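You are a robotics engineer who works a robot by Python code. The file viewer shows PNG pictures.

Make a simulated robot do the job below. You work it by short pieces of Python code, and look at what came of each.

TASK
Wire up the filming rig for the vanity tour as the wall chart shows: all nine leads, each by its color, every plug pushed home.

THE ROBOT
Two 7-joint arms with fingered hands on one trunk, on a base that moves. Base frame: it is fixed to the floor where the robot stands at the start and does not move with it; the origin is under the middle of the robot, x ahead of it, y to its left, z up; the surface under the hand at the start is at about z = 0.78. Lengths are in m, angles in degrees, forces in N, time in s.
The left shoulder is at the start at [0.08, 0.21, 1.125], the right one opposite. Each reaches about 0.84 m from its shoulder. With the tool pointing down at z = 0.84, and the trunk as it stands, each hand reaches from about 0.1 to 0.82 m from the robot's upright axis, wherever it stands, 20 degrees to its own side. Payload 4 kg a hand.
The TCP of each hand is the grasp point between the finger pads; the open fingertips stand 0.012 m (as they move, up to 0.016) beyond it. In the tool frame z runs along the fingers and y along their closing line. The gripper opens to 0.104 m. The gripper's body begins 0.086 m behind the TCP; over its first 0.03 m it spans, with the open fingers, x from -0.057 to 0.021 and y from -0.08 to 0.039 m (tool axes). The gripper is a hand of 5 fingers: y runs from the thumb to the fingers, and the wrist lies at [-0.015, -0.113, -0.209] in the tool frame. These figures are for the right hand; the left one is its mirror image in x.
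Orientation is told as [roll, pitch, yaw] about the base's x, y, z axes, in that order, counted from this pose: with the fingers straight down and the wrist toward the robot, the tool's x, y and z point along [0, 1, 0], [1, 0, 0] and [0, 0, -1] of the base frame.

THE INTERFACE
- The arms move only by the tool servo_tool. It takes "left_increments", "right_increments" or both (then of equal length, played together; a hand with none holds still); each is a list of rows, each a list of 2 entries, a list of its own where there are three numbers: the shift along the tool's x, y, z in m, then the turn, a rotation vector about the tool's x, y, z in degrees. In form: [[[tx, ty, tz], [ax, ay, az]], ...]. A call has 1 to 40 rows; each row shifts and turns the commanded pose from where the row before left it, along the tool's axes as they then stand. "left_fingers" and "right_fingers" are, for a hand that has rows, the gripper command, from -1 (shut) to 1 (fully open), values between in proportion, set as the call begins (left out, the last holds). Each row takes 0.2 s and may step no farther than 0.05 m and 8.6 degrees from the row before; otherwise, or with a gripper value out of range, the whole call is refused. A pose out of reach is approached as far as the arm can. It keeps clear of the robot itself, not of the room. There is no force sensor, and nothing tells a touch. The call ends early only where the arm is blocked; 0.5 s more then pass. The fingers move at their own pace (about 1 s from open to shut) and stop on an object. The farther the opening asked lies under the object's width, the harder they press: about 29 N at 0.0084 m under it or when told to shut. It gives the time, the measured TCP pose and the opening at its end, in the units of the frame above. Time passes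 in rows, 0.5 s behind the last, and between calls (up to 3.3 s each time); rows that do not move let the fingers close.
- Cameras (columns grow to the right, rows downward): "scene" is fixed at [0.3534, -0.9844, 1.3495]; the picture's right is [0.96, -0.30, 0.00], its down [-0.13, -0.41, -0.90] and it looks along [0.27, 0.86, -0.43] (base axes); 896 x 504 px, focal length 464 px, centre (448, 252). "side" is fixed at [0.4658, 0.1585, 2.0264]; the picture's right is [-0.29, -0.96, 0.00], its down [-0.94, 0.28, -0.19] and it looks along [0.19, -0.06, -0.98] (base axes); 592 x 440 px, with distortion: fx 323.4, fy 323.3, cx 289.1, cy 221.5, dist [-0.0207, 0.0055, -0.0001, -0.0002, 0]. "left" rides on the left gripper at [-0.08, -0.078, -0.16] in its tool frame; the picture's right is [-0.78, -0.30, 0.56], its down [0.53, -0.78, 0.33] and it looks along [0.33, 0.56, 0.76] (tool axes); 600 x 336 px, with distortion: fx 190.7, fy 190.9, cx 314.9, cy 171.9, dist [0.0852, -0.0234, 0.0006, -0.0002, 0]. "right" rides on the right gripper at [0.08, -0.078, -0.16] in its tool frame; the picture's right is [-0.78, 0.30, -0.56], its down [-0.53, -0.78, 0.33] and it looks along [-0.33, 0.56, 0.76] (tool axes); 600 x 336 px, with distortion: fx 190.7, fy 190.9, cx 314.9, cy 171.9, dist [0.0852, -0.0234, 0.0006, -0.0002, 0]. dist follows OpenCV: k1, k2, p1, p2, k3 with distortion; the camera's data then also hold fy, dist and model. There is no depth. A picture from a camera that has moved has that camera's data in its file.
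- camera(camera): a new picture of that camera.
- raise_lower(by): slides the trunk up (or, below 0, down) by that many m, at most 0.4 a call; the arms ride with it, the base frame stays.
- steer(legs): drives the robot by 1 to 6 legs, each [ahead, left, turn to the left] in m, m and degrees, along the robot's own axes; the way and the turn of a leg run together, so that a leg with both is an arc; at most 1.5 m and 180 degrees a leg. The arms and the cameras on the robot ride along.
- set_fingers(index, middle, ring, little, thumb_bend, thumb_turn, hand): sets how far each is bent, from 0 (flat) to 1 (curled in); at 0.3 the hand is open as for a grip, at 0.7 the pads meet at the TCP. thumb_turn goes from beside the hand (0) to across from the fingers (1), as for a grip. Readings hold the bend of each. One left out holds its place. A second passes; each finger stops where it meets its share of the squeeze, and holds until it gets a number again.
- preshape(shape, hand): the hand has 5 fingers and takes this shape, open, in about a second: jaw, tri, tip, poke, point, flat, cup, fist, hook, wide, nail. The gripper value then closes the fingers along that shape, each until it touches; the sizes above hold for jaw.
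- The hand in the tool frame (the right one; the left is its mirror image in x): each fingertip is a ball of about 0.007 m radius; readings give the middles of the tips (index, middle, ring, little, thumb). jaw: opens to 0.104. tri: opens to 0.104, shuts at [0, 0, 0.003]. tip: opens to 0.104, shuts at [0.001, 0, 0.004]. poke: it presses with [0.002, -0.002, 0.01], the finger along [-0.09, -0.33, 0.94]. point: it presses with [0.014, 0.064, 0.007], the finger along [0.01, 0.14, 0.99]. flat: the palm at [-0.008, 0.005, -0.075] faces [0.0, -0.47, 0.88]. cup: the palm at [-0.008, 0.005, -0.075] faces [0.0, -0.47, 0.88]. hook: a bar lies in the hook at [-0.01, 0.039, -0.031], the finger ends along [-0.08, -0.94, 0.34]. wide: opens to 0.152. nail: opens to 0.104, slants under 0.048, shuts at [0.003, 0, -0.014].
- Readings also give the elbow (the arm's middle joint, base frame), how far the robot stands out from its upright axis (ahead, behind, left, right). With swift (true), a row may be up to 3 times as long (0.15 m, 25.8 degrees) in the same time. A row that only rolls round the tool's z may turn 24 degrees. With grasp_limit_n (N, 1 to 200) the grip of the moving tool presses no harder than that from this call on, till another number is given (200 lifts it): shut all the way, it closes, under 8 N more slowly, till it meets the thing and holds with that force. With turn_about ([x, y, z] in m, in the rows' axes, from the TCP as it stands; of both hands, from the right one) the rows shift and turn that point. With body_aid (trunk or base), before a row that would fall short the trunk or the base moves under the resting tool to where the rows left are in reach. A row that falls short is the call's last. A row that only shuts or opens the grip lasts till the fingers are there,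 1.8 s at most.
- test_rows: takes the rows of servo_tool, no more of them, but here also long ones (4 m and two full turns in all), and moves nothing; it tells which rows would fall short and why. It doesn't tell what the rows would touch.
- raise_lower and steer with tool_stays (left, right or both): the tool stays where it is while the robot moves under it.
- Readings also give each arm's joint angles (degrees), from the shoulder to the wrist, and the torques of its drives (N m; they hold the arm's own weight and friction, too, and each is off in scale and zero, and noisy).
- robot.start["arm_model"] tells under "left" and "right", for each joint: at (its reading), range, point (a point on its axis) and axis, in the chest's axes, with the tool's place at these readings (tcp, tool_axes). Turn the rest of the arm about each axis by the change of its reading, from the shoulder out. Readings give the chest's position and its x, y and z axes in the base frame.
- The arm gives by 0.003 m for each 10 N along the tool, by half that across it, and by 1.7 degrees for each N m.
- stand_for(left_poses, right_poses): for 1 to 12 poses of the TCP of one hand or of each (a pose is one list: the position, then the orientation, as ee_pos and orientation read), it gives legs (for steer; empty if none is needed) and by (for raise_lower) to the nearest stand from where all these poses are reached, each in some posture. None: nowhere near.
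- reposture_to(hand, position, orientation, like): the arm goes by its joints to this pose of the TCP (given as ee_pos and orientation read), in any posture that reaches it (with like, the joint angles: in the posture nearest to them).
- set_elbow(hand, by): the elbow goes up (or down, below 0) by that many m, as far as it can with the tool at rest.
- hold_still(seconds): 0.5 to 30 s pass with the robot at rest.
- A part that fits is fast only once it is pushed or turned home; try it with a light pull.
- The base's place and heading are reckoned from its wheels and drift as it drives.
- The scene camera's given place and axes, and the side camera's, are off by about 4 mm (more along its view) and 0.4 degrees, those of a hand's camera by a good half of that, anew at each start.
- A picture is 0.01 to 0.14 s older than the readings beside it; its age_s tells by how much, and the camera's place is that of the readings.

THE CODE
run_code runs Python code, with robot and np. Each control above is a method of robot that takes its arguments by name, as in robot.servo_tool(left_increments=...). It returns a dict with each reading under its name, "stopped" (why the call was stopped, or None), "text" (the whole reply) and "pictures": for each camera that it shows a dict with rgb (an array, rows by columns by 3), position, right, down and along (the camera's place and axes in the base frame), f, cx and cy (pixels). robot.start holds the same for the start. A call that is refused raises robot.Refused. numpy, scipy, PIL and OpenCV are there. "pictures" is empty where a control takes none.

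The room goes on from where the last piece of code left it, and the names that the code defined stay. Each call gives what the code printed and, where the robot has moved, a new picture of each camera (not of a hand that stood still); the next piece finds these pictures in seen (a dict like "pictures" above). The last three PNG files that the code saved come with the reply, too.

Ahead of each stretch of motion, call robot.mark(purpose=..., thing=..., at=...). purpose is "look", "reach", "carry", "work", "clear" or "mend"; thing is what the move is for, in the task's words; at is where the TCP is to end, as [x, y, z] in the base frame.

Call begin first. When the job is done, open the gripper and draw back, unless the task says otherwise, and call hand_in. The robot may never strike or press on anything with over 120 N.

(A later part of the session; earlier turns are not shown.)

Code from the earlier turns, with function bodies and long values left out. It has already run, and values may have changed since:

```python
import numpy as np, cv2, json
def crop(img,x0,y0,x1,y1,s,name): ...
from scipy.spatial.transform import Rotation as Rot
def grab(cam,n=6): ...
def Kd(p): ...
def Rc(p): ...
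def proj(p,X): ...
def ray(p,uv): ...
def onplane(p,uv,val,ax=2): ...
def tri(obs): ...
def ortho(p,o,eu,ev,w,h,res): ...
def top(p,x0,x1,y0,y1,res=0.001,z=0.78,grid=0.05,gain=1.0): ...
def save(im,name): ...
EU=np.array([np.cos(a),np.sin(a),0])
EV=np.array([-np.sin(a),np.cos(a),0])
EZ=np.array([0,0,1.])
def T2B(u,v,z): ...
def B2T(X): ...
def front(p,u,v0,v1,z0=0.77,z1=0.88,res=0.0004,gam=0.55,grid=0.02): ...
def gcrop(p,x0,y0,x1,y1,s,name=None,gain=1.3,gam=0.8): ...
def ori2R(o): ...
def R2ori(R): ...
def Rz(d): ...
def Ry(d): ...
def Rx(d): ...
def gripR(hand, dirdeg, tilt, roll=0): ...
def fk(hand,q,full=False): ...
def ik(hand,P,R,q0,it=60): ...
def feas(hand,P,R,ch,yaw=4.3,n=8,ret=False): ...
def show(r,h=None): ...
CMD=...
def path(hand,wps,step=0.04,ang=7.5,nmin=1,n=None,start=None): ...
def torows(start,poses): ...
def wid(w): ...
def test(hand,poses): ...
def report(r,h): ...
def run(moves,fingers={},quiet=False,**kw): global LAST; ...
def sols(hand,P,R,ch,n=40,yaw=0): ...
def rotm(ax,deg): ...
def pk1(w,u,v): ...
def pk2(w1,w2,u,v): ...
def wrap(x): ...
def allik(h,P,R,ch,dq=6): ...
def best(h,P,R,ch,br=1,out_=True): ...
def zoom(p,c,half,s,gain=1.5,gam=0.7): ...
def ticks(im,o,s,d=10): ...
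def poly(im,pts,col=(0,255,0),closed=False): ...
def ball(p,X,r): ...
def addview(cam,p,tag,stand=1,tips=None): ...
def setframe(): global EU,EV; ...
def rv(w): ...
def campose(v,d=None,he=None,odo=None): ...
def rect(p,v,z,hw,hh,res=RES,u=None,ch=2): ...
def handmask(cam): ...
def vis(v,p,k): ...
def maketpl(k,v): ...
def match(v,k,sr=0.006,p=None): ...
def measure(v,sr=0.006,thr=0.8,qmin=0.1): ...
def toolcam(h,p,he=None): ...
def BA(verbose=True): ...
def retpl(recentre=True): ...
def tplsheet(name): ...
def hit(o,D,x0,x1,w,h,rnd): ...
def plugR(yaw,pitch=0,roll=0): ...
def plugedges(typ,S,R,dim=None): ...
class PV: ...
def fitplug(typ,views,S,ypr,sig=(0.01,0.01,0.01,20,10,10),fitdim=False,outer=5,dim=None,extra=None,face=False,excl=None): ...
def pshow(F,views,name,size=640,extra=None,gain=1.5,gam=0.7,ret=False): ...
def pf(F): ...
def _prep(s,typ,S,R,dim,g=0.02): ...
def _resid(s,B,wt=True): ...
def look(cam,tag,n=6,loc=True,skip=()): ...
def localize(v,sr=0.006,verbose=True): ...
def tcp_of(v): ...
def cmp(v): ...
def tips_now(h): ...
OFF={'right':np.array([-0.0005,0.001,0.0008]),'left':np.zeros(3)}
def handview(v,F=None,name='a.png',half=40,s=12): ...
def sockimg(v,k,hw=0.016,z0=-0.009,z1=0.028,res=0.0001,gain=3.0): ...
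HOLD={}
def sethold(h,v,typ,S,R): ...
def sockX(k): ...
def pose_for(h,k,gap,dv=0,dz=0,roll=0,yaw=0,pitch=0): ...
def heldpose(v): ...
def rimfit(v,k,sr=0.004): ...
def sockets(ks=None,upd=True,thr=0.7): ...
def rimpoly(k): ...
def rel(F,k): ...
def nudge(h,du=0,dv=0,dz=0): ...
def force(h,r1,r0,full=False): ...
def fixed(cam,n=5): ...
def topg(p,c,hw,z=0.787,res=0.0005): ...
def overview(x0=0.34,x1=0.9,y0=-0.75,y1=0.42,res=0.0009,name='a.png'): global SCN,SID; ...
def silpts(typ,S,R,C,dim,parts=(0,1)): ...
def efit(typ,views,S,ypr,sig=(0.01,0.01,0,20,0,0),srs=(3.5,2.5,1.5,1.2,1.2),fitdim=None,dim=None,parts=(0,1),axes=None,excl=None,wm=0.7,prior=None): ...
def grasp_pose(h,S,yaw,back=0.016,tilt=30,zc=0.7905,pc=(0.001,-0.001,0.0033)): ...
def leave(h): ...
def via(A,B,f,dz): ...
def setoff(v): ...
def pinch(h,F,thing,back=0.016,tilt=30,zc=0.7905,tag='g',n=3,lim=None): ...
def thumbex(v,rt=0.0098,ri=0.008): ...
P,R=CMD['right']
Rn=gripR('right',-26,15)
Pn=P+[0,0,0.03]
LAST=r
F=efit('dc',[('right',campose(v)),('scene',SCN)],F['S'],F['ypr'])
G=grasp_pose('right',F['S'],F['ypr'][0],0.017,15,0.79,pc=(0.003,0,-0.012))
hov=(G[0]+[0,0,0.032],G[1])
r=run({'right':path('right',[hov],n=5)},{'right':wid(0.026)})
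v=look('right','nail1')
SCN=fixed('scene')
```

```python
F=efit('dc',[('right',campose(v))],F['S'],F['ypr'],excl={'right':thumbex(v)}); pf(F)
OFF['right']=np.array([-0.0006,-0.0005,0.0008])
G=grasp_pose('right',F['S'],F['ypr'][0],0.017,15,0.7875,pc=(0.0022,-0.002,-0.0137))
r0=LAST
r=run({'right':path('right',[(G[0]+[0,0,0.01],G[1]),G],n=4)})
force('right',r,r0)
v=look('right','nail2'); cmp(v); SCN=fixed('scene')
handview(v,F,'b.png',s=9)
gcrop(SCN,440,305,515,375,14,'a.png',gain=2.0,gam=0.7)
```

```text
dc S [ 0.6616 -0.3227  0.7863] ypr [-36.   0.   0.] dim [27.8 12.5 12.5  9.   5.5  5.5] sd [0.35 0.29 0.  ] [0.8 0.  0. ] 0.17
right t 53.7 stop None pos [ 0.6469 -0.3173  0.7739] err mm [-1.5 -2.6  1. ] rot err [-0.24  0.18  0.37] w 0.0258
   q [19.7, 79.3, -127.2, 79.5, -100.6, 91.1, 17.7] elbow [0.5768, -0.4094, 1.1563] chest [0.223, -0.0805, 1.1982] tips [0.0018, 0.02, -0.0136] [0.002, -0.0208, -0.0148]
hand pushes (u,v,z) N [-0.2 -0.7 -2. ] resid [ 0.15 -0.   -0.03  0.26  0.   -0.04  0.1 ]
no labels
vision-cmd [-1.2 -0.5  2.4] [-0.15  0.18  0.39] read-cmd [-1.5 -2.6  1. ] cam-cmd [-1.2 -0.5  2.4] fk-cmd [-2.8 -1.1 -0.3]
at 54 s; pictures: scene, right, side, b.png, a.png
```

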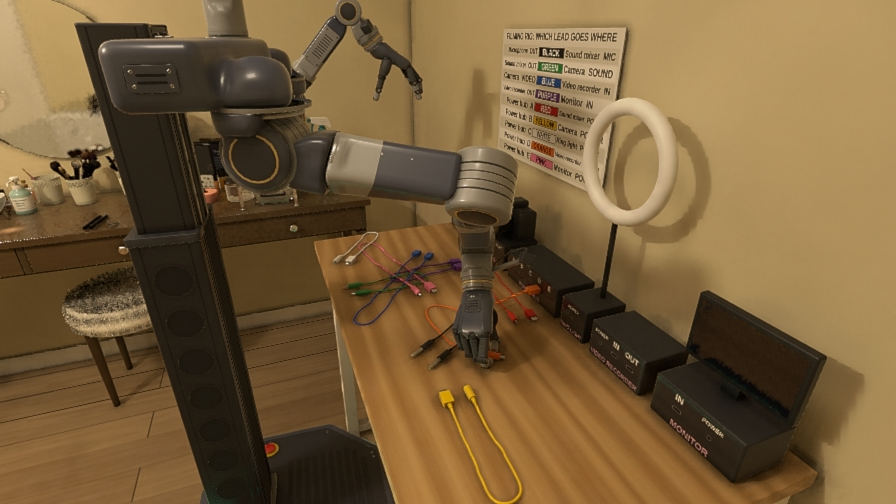

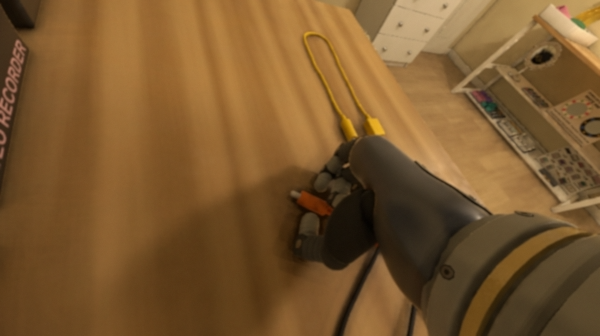

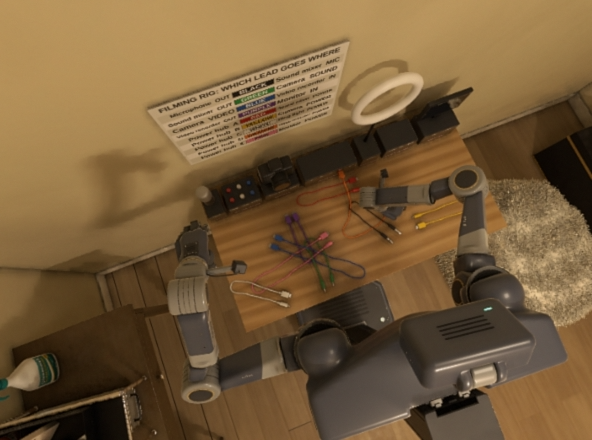

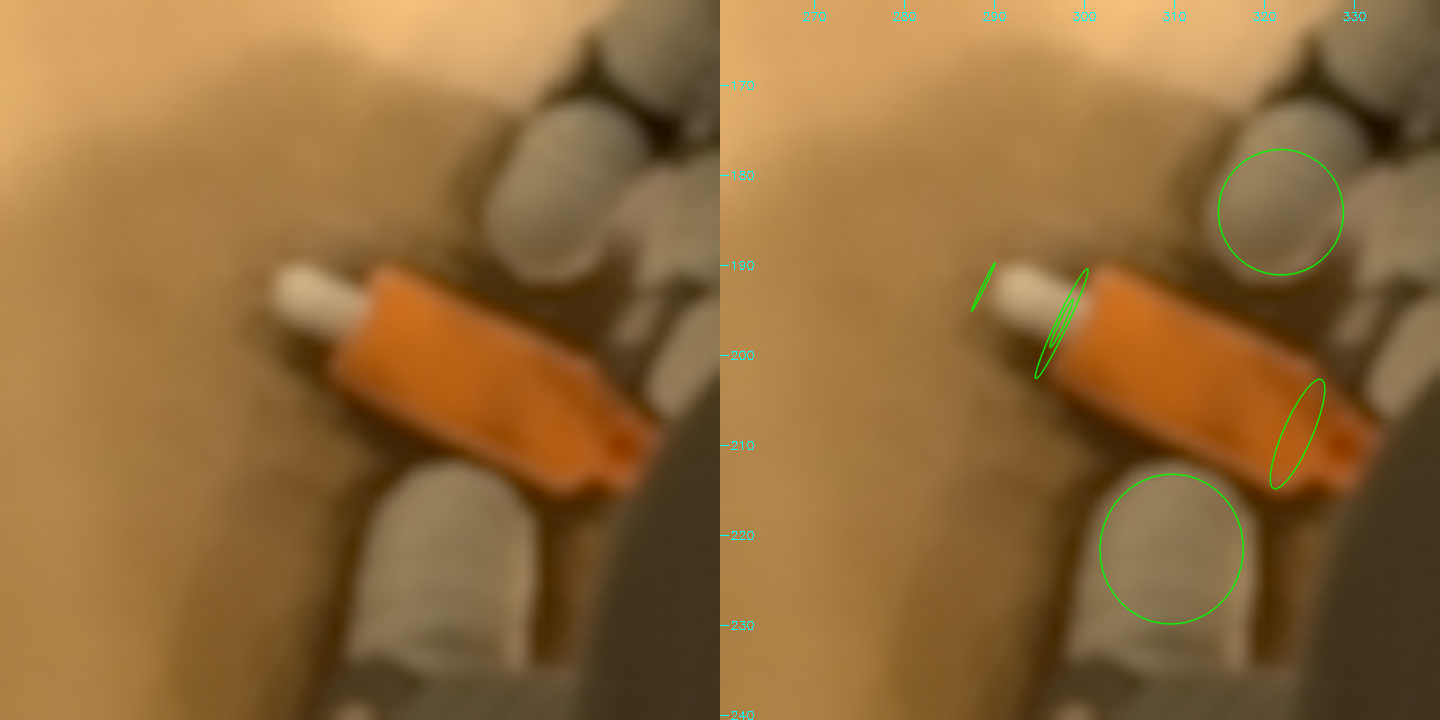

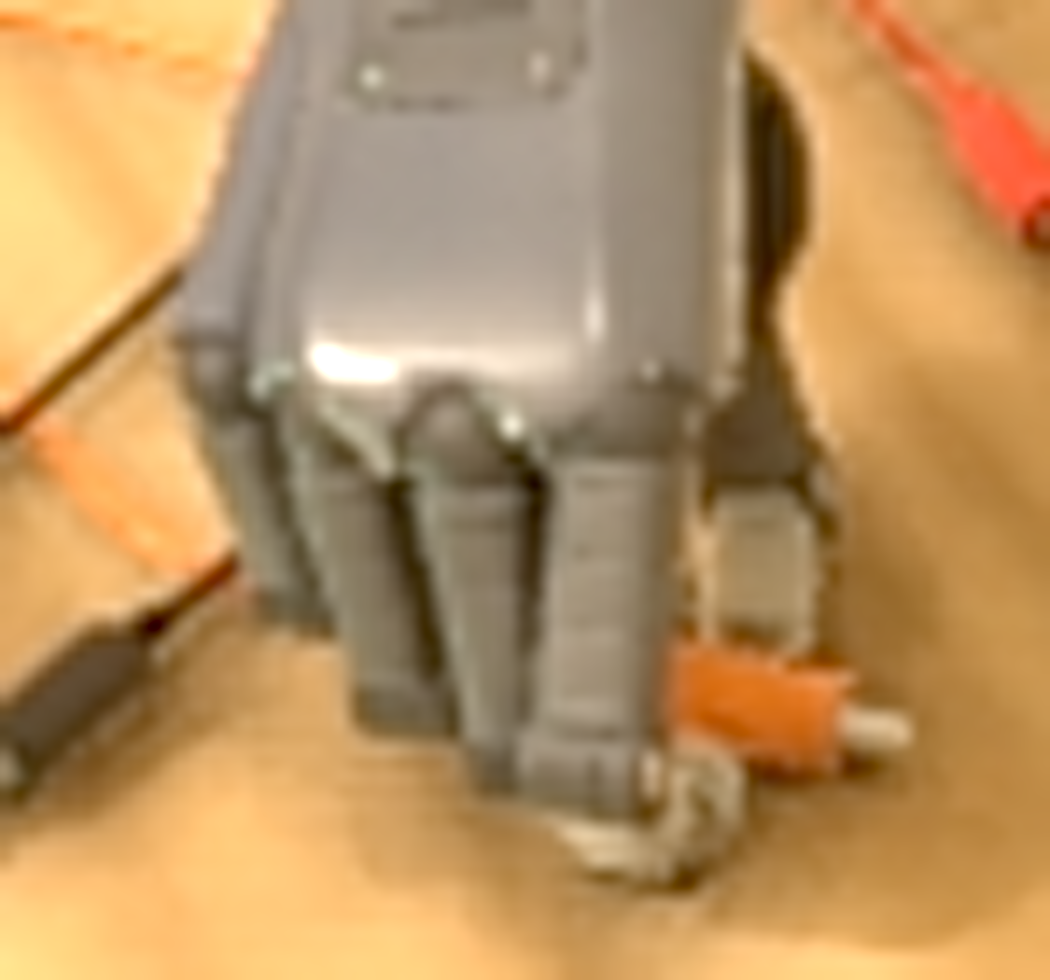

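```python
r=run({'right':[nudge('right',0,0,-0.8)]*4},{'right':-1},grasp_limit_n=5)
force('right',r,r0); print(r['right_bend'])
v=look('right','nail3'); cmp(v); SCN=fixed('scene')
handview(v,F,'b.png',s=9)
gcrop(SCN,440,305,515,375,14,'a.png',gain=2.0,gam=0.7)
```

```text
right t 55.0 stop None pos [ 0.6479 -0.3174  0.773 ] err mm [-0.5 -2.7  0.9] rot err [-0.24  0.18  0.37] w 0.0086
   q [19.7, 79.3, -127.2, 79.4, -100.6, 91.1, 17.6] elbow [0.5768, -0.4094, 1.1563] chest [0.223, -0.0804, 1.1982] tips [0.0028, 0.01, -0.014] [0.0033, -0.0129, -0.0155]
hand pushes (u,v,z) N [-0.  -1.5 -2.9] resid [-0.59 -0.45 -0.13 -0.08 -0.01  0.01  0.06]
[0.75, 0.95, 0.96, 0.98, 0.5, 1.0]
no labels
vision-cmd [-1.3 -2.1  1.7] [-0.13  0.16  0.33] read-cmd [-0.5 -2.7  0.9] cam-cmd [-1.3 -2.1  1.7] fk-cmd [-2.4 -1.3  0.5]
at 55 s; pictures: scene, right, side, b.png, a.png
```

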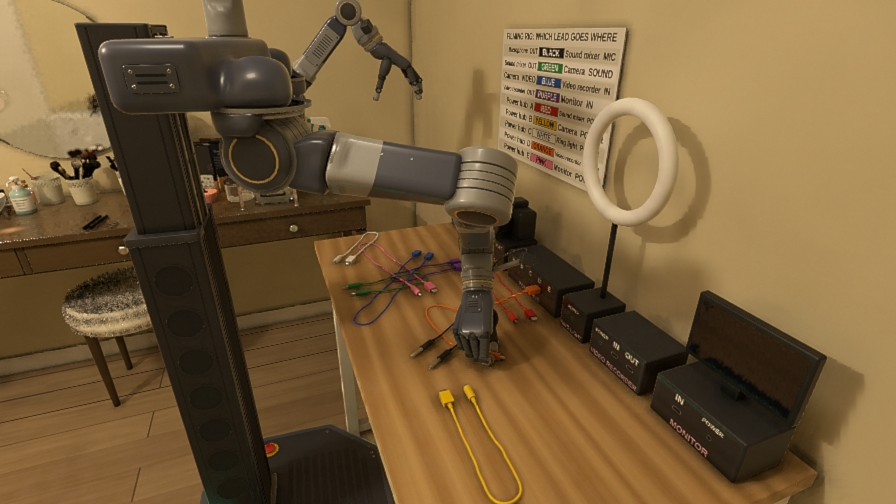

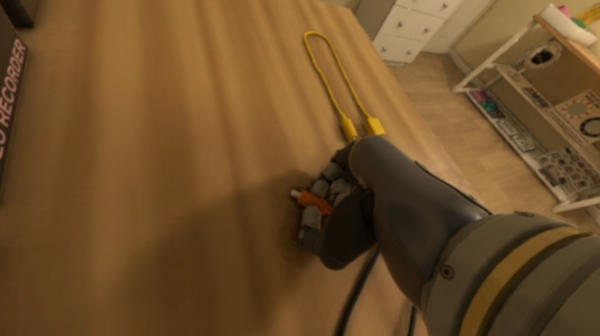

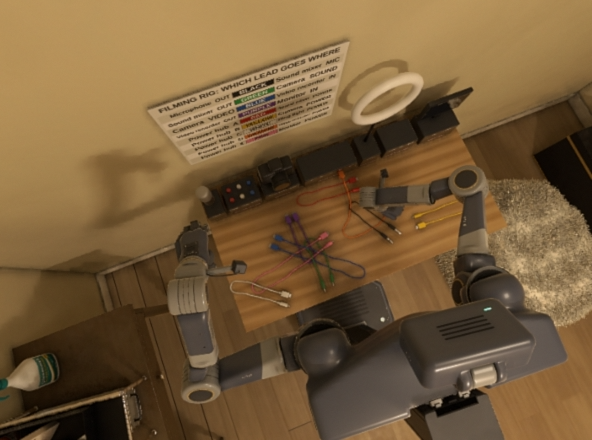

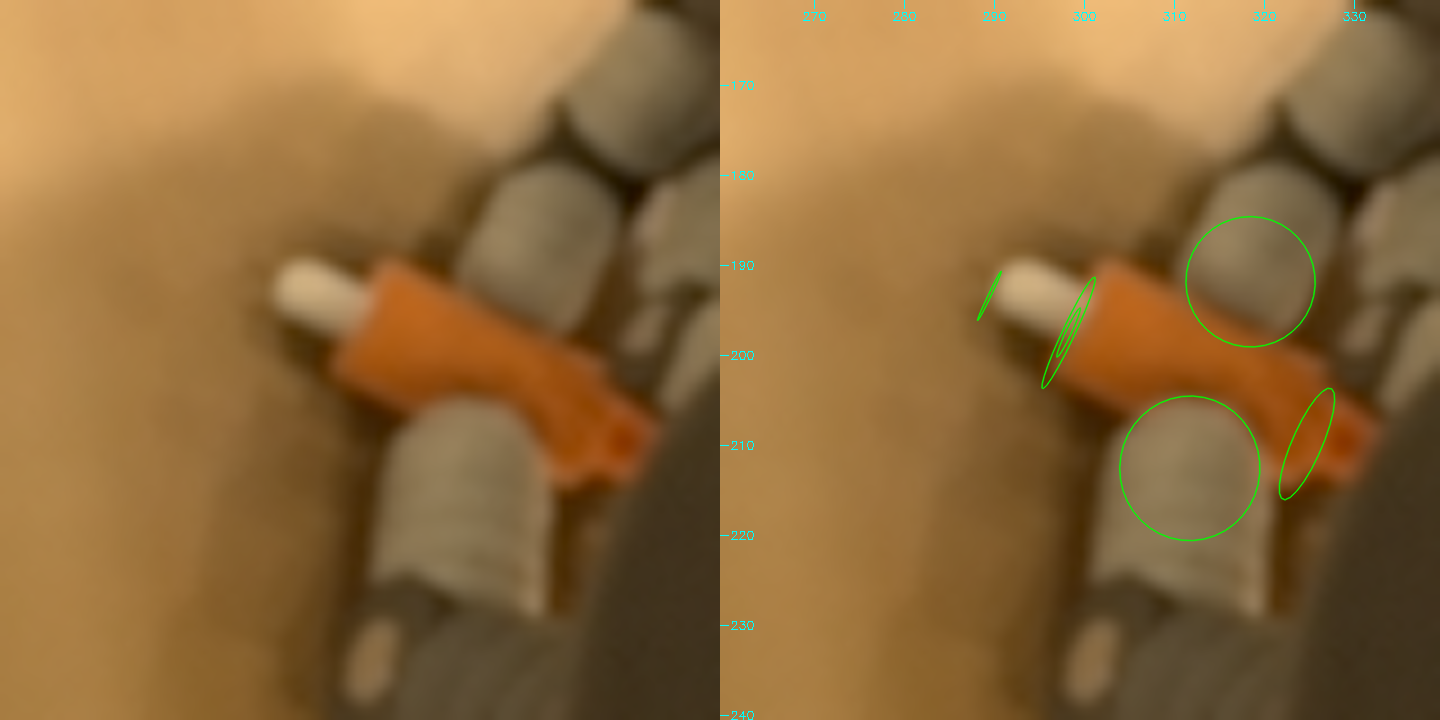

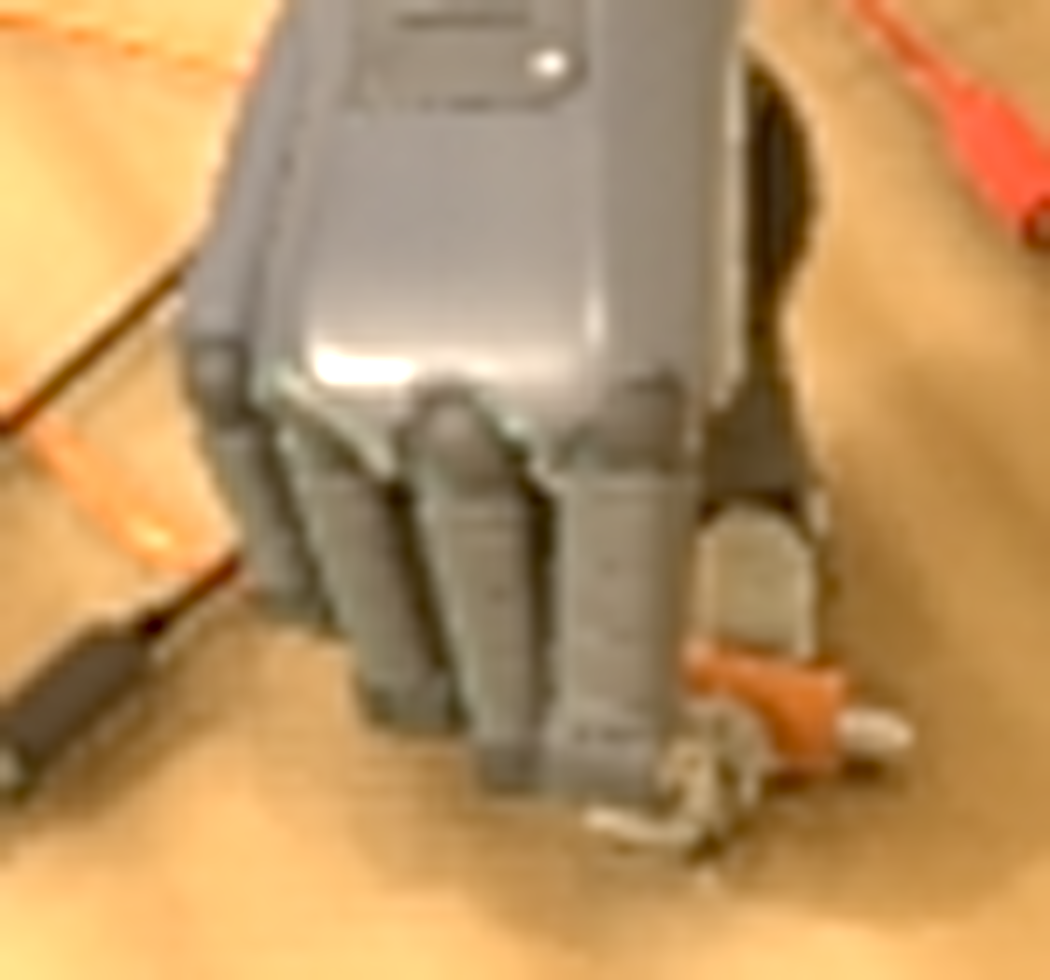

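```python
robot.mark(purpose='carry',thing='orange lead, round plug to video recorder POWER',at=(sockX('recPOW')-0.03*EU).tolist())
r=run({'right':[nudge('right',0,0,d) for d in (0,0,2,6,12)]},{'right':-1},grasp_limit_n=14)
print(r['right_bend'])
v=look('right','nail4'); cmp(v); SCN=fixed('scene')
vs=[('right',campose(v)),('scene',SCN)]
F2=efit('dc',vs,F['S']+[0,0,0.012],F['ypr'],sig=(0.005,0.005,0.005,10,10,0),excl={'right':thumbex(v,0.008)}); pf(F2); pshow(F2,vs,'b.png',600)
P,Rt=tcp_of(v); print(Rt.T@(F2['S']-P),Rt.T@(F2['S']-0.016*F2['R'][:,0]-P))
```

```text
right t 56.5 stop None pos [ 0.6484 -0.3151  0.7841] err mm [ 0.  -0.4  0. ] rot err [-0.08  0.06  0.17] w 0.0059
   q [20.2, 80.8, -126.5, 81.2, -99.8, 92.1, 17.9] elbow [0.5754, -0.411, 1.1622] chest [0.223, -0.0806, 1.1982] tips [0.0037, 0.0089, -0.0144] [0.0033, -0.0134, -0.0151]
[0.75, 1.0, 1.0, 1.0, 0.5, 1.0]
no labels
vision-cmd [-1.4 -0.3  0.7] [-0.09  0.23  0.37] read-cmd [ 0.  -0.4  0. ] cam-cmd [-1.4 -0.3  0.7] fk-cmd [-3.5 -0.7 -0.2]
dc S [ 0.6604 -0.322   0.7964] ypr [-36.1   1.5   0. ] dim [27.8 12.5 12.5  9.   5.5  5.5] sd [0.29 0.28 0.38] [1.1 1.7 0. ] 0.25
[ 0.0175 -0.0021 -0.0074] [ 0.0019 -0.0023 -0.0111]
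at 56 s; pictures: scene, right, side, b.png
```

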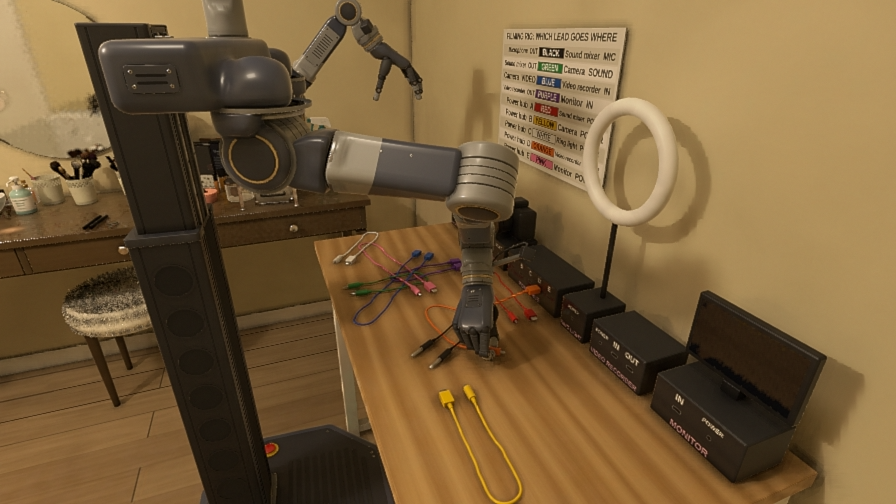

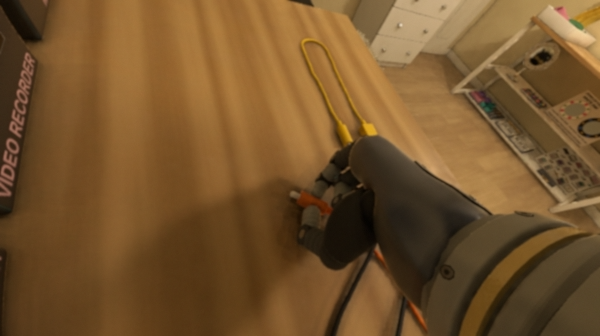

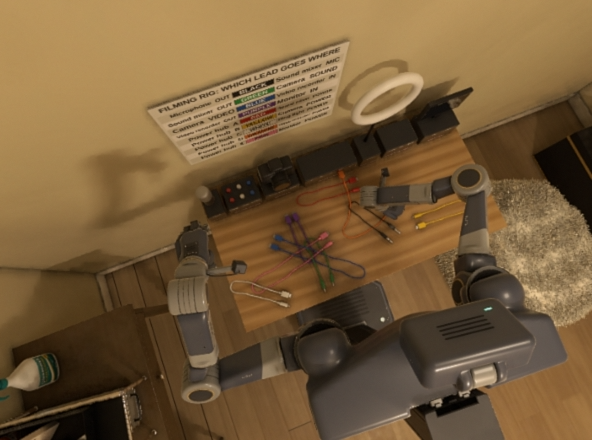

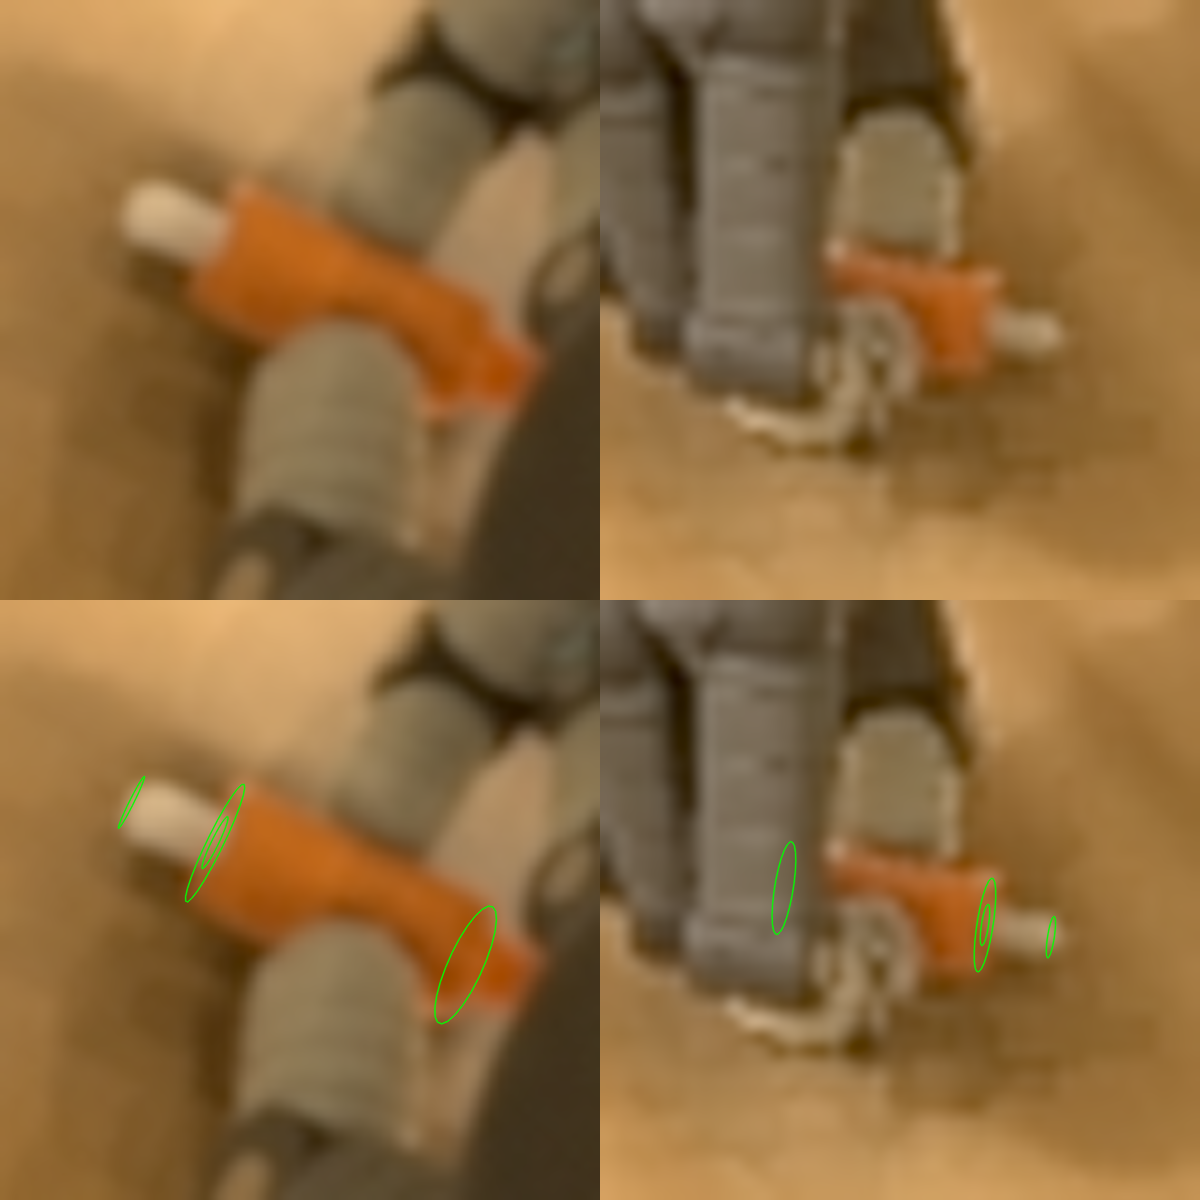

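```python
sethold('right',v,'dc',F2['S'],plugR(F2['ypr'][0],0.5)); OFF['right']=np.array([-0.001,-0.0003,0.0])
tgt=pose_for('right','recPOW',0.07); P,R=CMD['right']
ps=path('right',[via((P,R),tgt,0.45,0.015),tgt],step=0.025); print(len(ps),test('right',ps)[:60])
r=run({'right':ps})
v=look('right','rp70'); cmp(v); SCN=fixed('scene')
def inhand(v,others,sig=(0.002,0.002,0.002,4,3,0),name='b.png',size=600,k=None,rt=0.008,upd=False):
    H=heldpose(v); e=Rot.from_matrix(H['R']).as_euler('ZYX',degrees=True); vs=[(v['cam'],campose(v))]+others
    F=efit(H['typ'],vs,H['S'],[e[0],-e[1],e[2]],sig=sig,srs=(2,1.5,1.2,1.2),axes=[EU,EV,EZ],excl={v['cam']:thumbex(v,rt)}); pf(F)
    print('shift in hand (u,v,z) mm',np.round(B2T(F['S']-H['S'])*1e3,2))
    if k: rel(H,k); rel(F,k)
    pshow(F,vs,name,size,extra=[rimpoly(k)] if k else None,gain=1.9)
    if upd: sethold(v['cam'],v,F['typ'],F['S'],F['R'])
    return F
F=inhand(v,[('scene',SCN)],k='recPOW')
```

```text
7 every row is in reach
right fingertips at the last pose, as 
right t 58.8 stop None pos [ 0.7479 -0.3891  0.8063] err mm [-0.3 -0.6  0. ] rot err [-0.22  0.25 -0.32] w 0.0059
   q [34.1, 87.1, -129.2, 84.5, -124.7, 75.4, -22.1] elbow [0.5398, -0.4699, 1.1989] chest [0.224, -0.0815, 1.1992] tips [0.0037, 0.0089, -0.0144] [0.0033, -0.0134, -0.0151]
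loc right rp70 ['ring', 'recPOW', 'recIN', 'recOUT', 'nRec1'] rms 0.12 d [ 0.9  0.3 -0.9] [-0.04  0.03 -0.04] sd [0.24 0.25 0.22]
vision-cmd [-0.3 -0.2  0.4] [-0.37  0.43 -0.23] read-cmd [-0.3 -0.6  0. ] cam-cmd [-1.1 -0.4  1.1] fk-cmd [-1.7 -1.2  1.9]
dc S [ 0.7624 -0.3853  0.8177] ypr [ 3.6 -0.1 -0.3] dim [27.8 12.5 12.5  9.   5.5  5.5] sd [0.44 0.58 1.11] [1.6 2.4 0. ] 0.41
shift in hand (u,v,z) mm [-0.46 -0.03 -0.27]
tip-socket (u,v,z) mm [-69.17   0.03   0.17] yaw,pitch,roll [-0.2 -0.5 -0.3]
tip-socket (u,v,z) mm [-69.63  -0.08  -0.04] yaw,pitch,roll [-0.7 -0.1 -0.3]
at 59 s; pictures: scene, right, side, b.png
```

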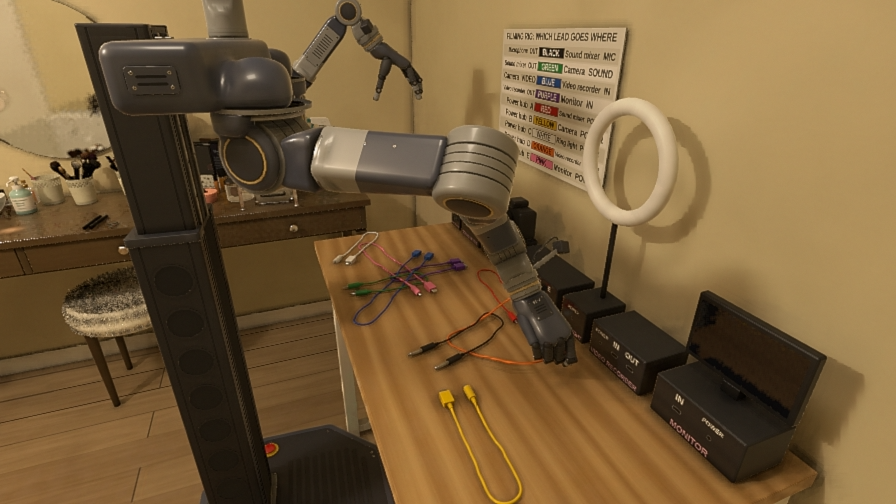

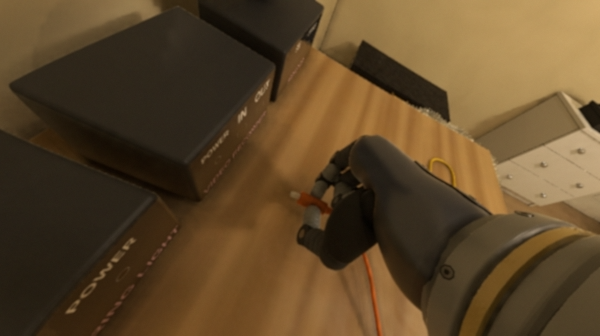

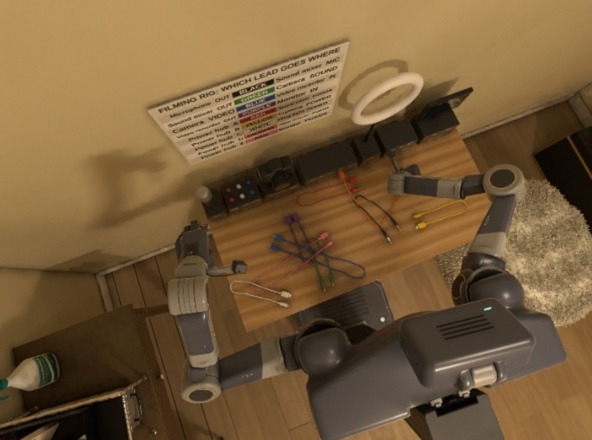

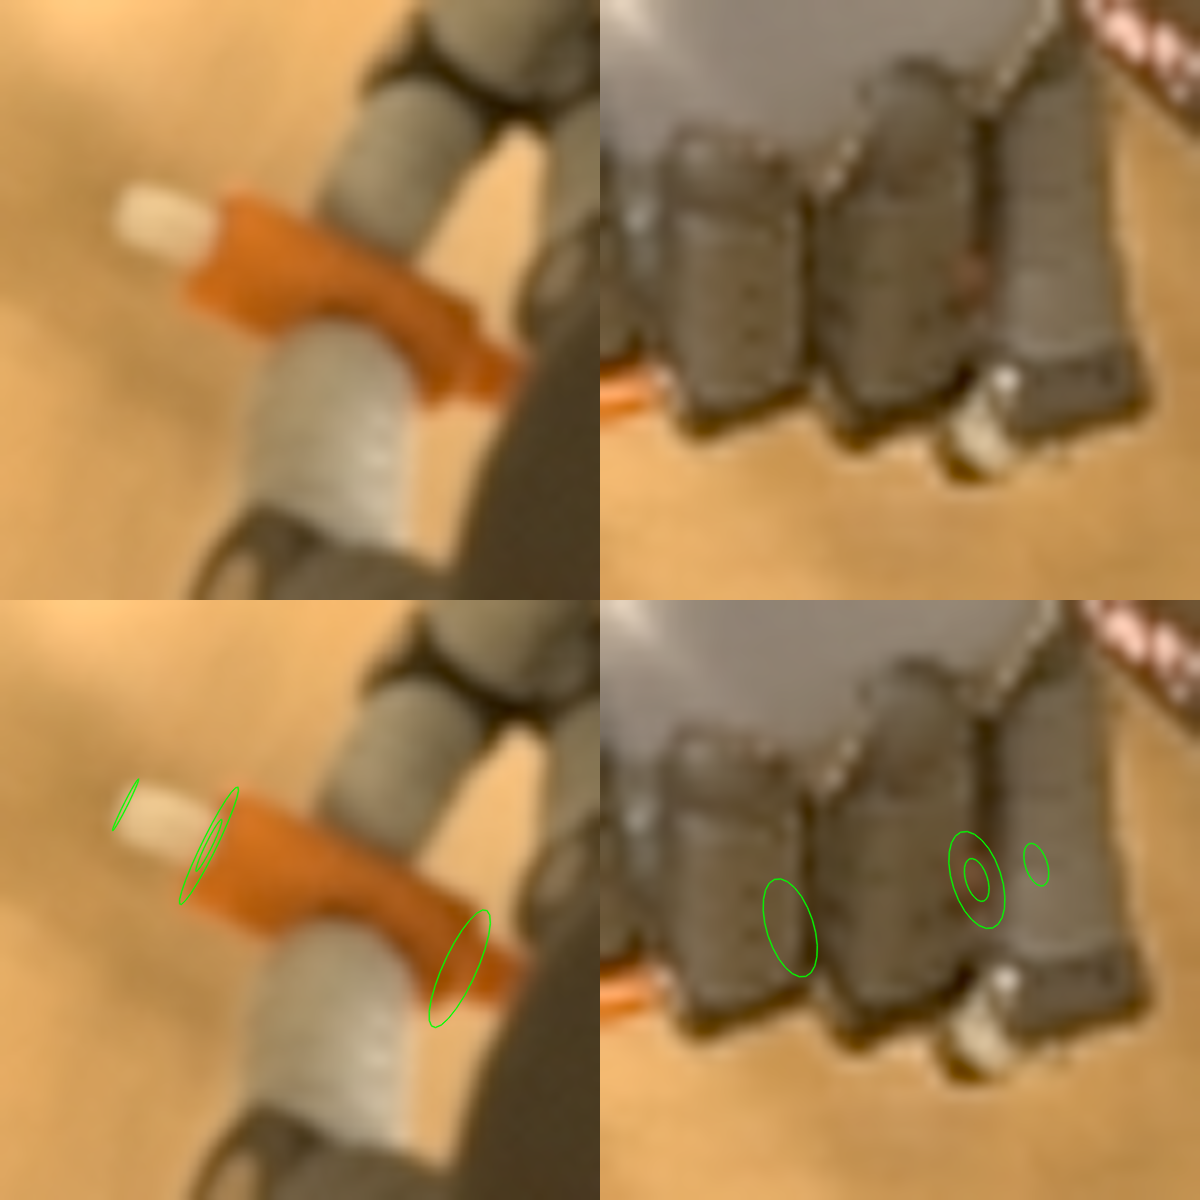

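```python
F=inhand(v,[],sig=(0.002,0.002,0,4,0,0),k='recPOW',upd=True)
setoff(v)
tgt=pose_for('right','recPOW',0.003,dz=0.0002); tgt=(tgt[0],CMD['right'][1])
robot.mark(purpose='work',thing='orange lead, round plug into video recorder POWER',at=(tgt[0]+0.012*EU).tolist())
r0=run({'right':path('right',[tgt],n=5)})
v=look('right','rp3',loc=False); cmp(v); A=pshow(heldpose(v),[('right',campose(v))],None,500,extra=[rimpoly('recPOW')],gain=2.2,ret=True)
r=run({'right':[nudge('right',d) for d in (1.8,3.5,5.3,7)]}); force('right',r,r0)
v=look('right','rpin',loc=False); cmp(v); rel(heldpose(v),'recPOW'); B=pshow(heldpose(v),[('right',campose(v))],None,500,extra=[rimpoly('recPOW')],gain=2.2,ret=True)
save(np.hstack([A,B]),'b.png')
```

```text
dc S [ 0.7623 -0.3852  0.818 ] ypr [ 3.4 -0.5 -0.3] dim [27.8 12.5 12.5  9.   5.5  5.5] sd [0.44 0.23 0.  ] [1.4 0.  0. ] 0.17
shift in hand (u,v,z) mm [-0.5   0.06  0.  ]
tip-socket (u,v,z) mm [-69.17   0.03   0.17] yaw,pitch,roll [-0.2 -0.5 -0.3]
tip-socket (u,v,z) mm [-69.67  -0.03   0.17] yaw,pitch,roll [-1.  -0.5 -0.3]
right t 60.4 stop None pos [ 0.8155 -0.383   0.806 ] err mm [ 0.7  0.7 -0.1] rot err [-0.1   0.06 -0.01] w 0.0058
   q [27.0, 84.7, -126.3, 67.6, -120.2, 72.1, -32.4] elbow [0.5616, -0.4406, 1.1841] chest [0.2243, -0.0813, 1.1992] tips [0.0037, 0.0089, -0.0144] [0.0033, -0.0134, -0.0151]
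vision-cmd [0.  1.8 1.7] [-0.05  0.12  0.14] read-cmd [ 0.7  0.7 -0.1] cam-cmd [0.  1.8 1.7] fk-cmd [-1.3  1.3  1.6]
right t 61.7 stop None pos [ 0.8193 -0.3837  0.8052] err mm [-2.5 -0.5 -0.9] rot err [-0.1   0.06 -0.01] w 0.0052
   q [26.4, 84.3, -126.2, 65.8, -119.8, 71.7, -33.4] elbow [0.5633, -0.4407, 1.1819] chest [0.2239, -0.0818, 1.1989] tips [0.0039, 0.0088, -0.0122] [0.0024, -0.0119, -0.017]
hand pushes (u,v,z) N [4.2 1.6 0.9] resid [ 0.41  0.51  0.27 -0.28  0.06 -0.04 -0.13]
vision-cmd [-1.5 -0.4  1.6] [-0.16  0.08  0.07] read-cmd [-2.5 -0.5 -0.9] cam-cmd [-1.5 -0.4  1.6] fk-cmd [-3.2 -0.9  0.5]
tip-socket (u,v,z) mm [ 2.77 -0.38  1.39] yaw,pitch,roll [-0.7 -0.1 -0.2]
at 62 s; pictures: scene, right, side, b.png
```

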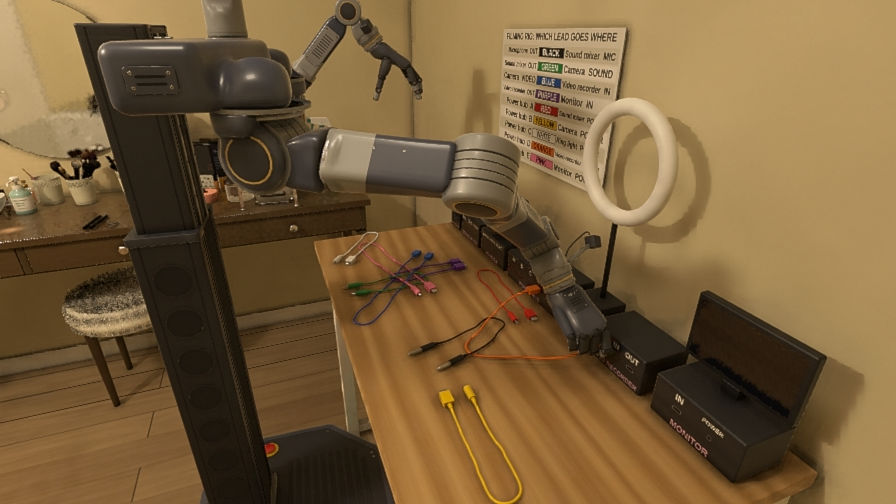

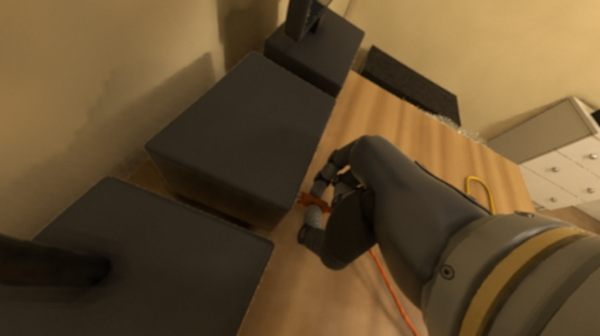

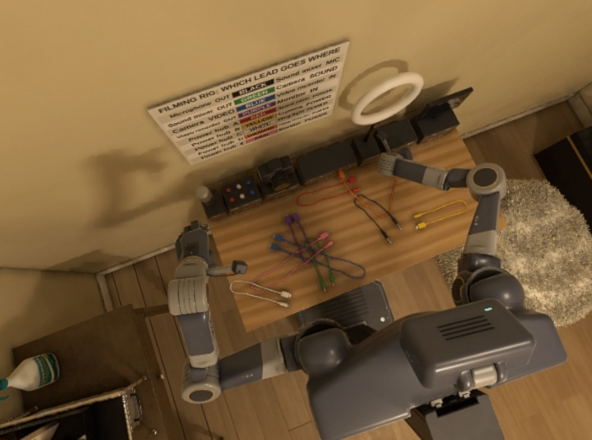

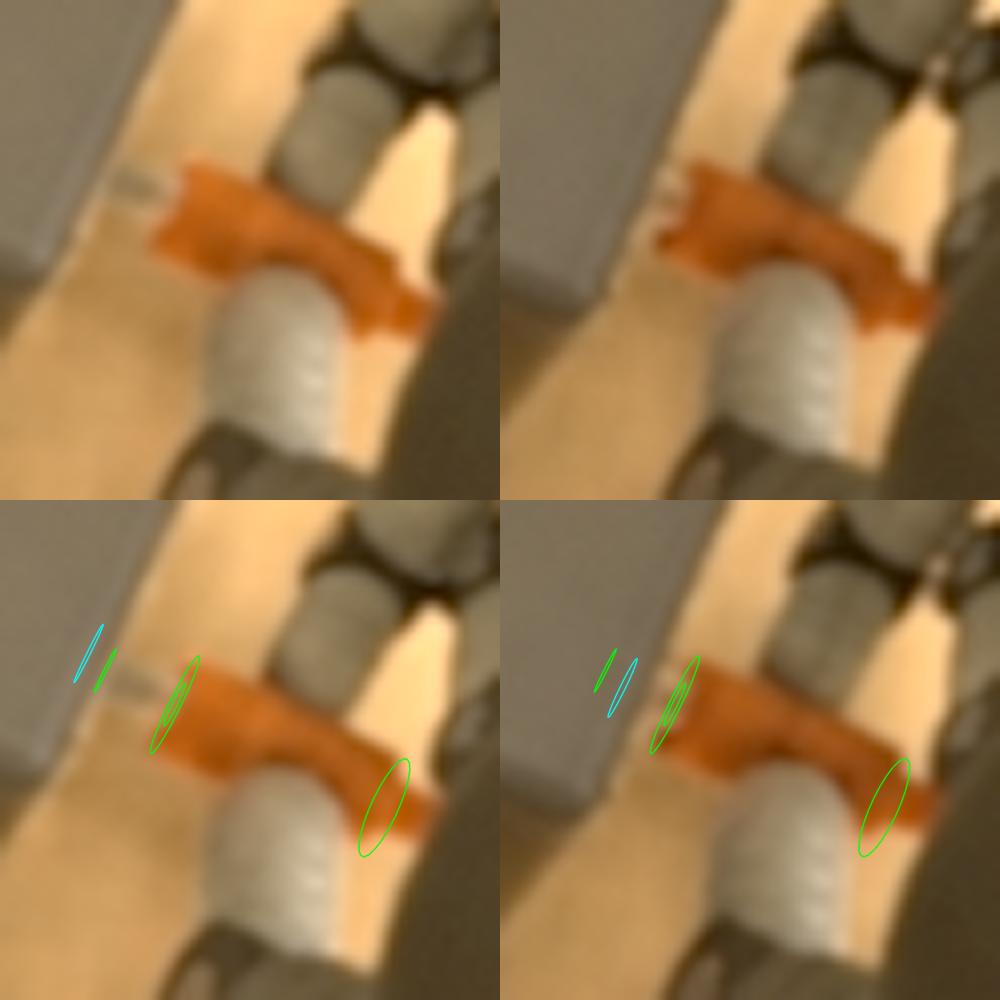

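```python
r=run({'right':[nudge('right',d) for d in (2.5,5,7.5,10)]}); force('right',r,r0)
v=look('right','rpin2',loc=False); cmp(v); rel(heldpose(v),'recPOW'); A=pshow(heldpose(v),[('right',campose(v))],None,500,extra=[rimpoly('recPOW')],gain=2.2,ret=True)
save(np.hstack([B,A]),'b.png')
```

```text
right t 62.9 stop None pos [ 0.8248 -0.3843  0.8054] err mm [-7.  -1.9 -0.7] rot err [-0.11  0.16 -0.12] w 0.0055
   q [25.4, 83.7, -125.9, 63.3, -119.2, 71.4, -34.8] elbow [0.5613, -0.4345, 1.1779] chest [0.2215, -0.0817, 1.1996] tips [0.0032, 0.0091, -0.0121] [-0.0007, -0.0113, -0.0166]
hand pushes (u,v,z) N [14.   1.6 -0.1] resid [ 0.22  0.77 -0.02 -0.13  0.03 -0.05 -0.12]
vision-cmd [-7.  -1.  -0.5] [-0.16  0.19 -0.09] read-cmd [-7.  -1.9 -0.7] cam-cmd [-7.  -1.  -0.5] fk-cmd [-7.9 -1.6  0.7]
tip-socket (u,v,z) mm [ 7.34 -0.6  -0.8 ] yaw,pitch,roll [-0.8 -0.2 -0.1]
at 63 s; pictures: scene, right, side, b.png
```

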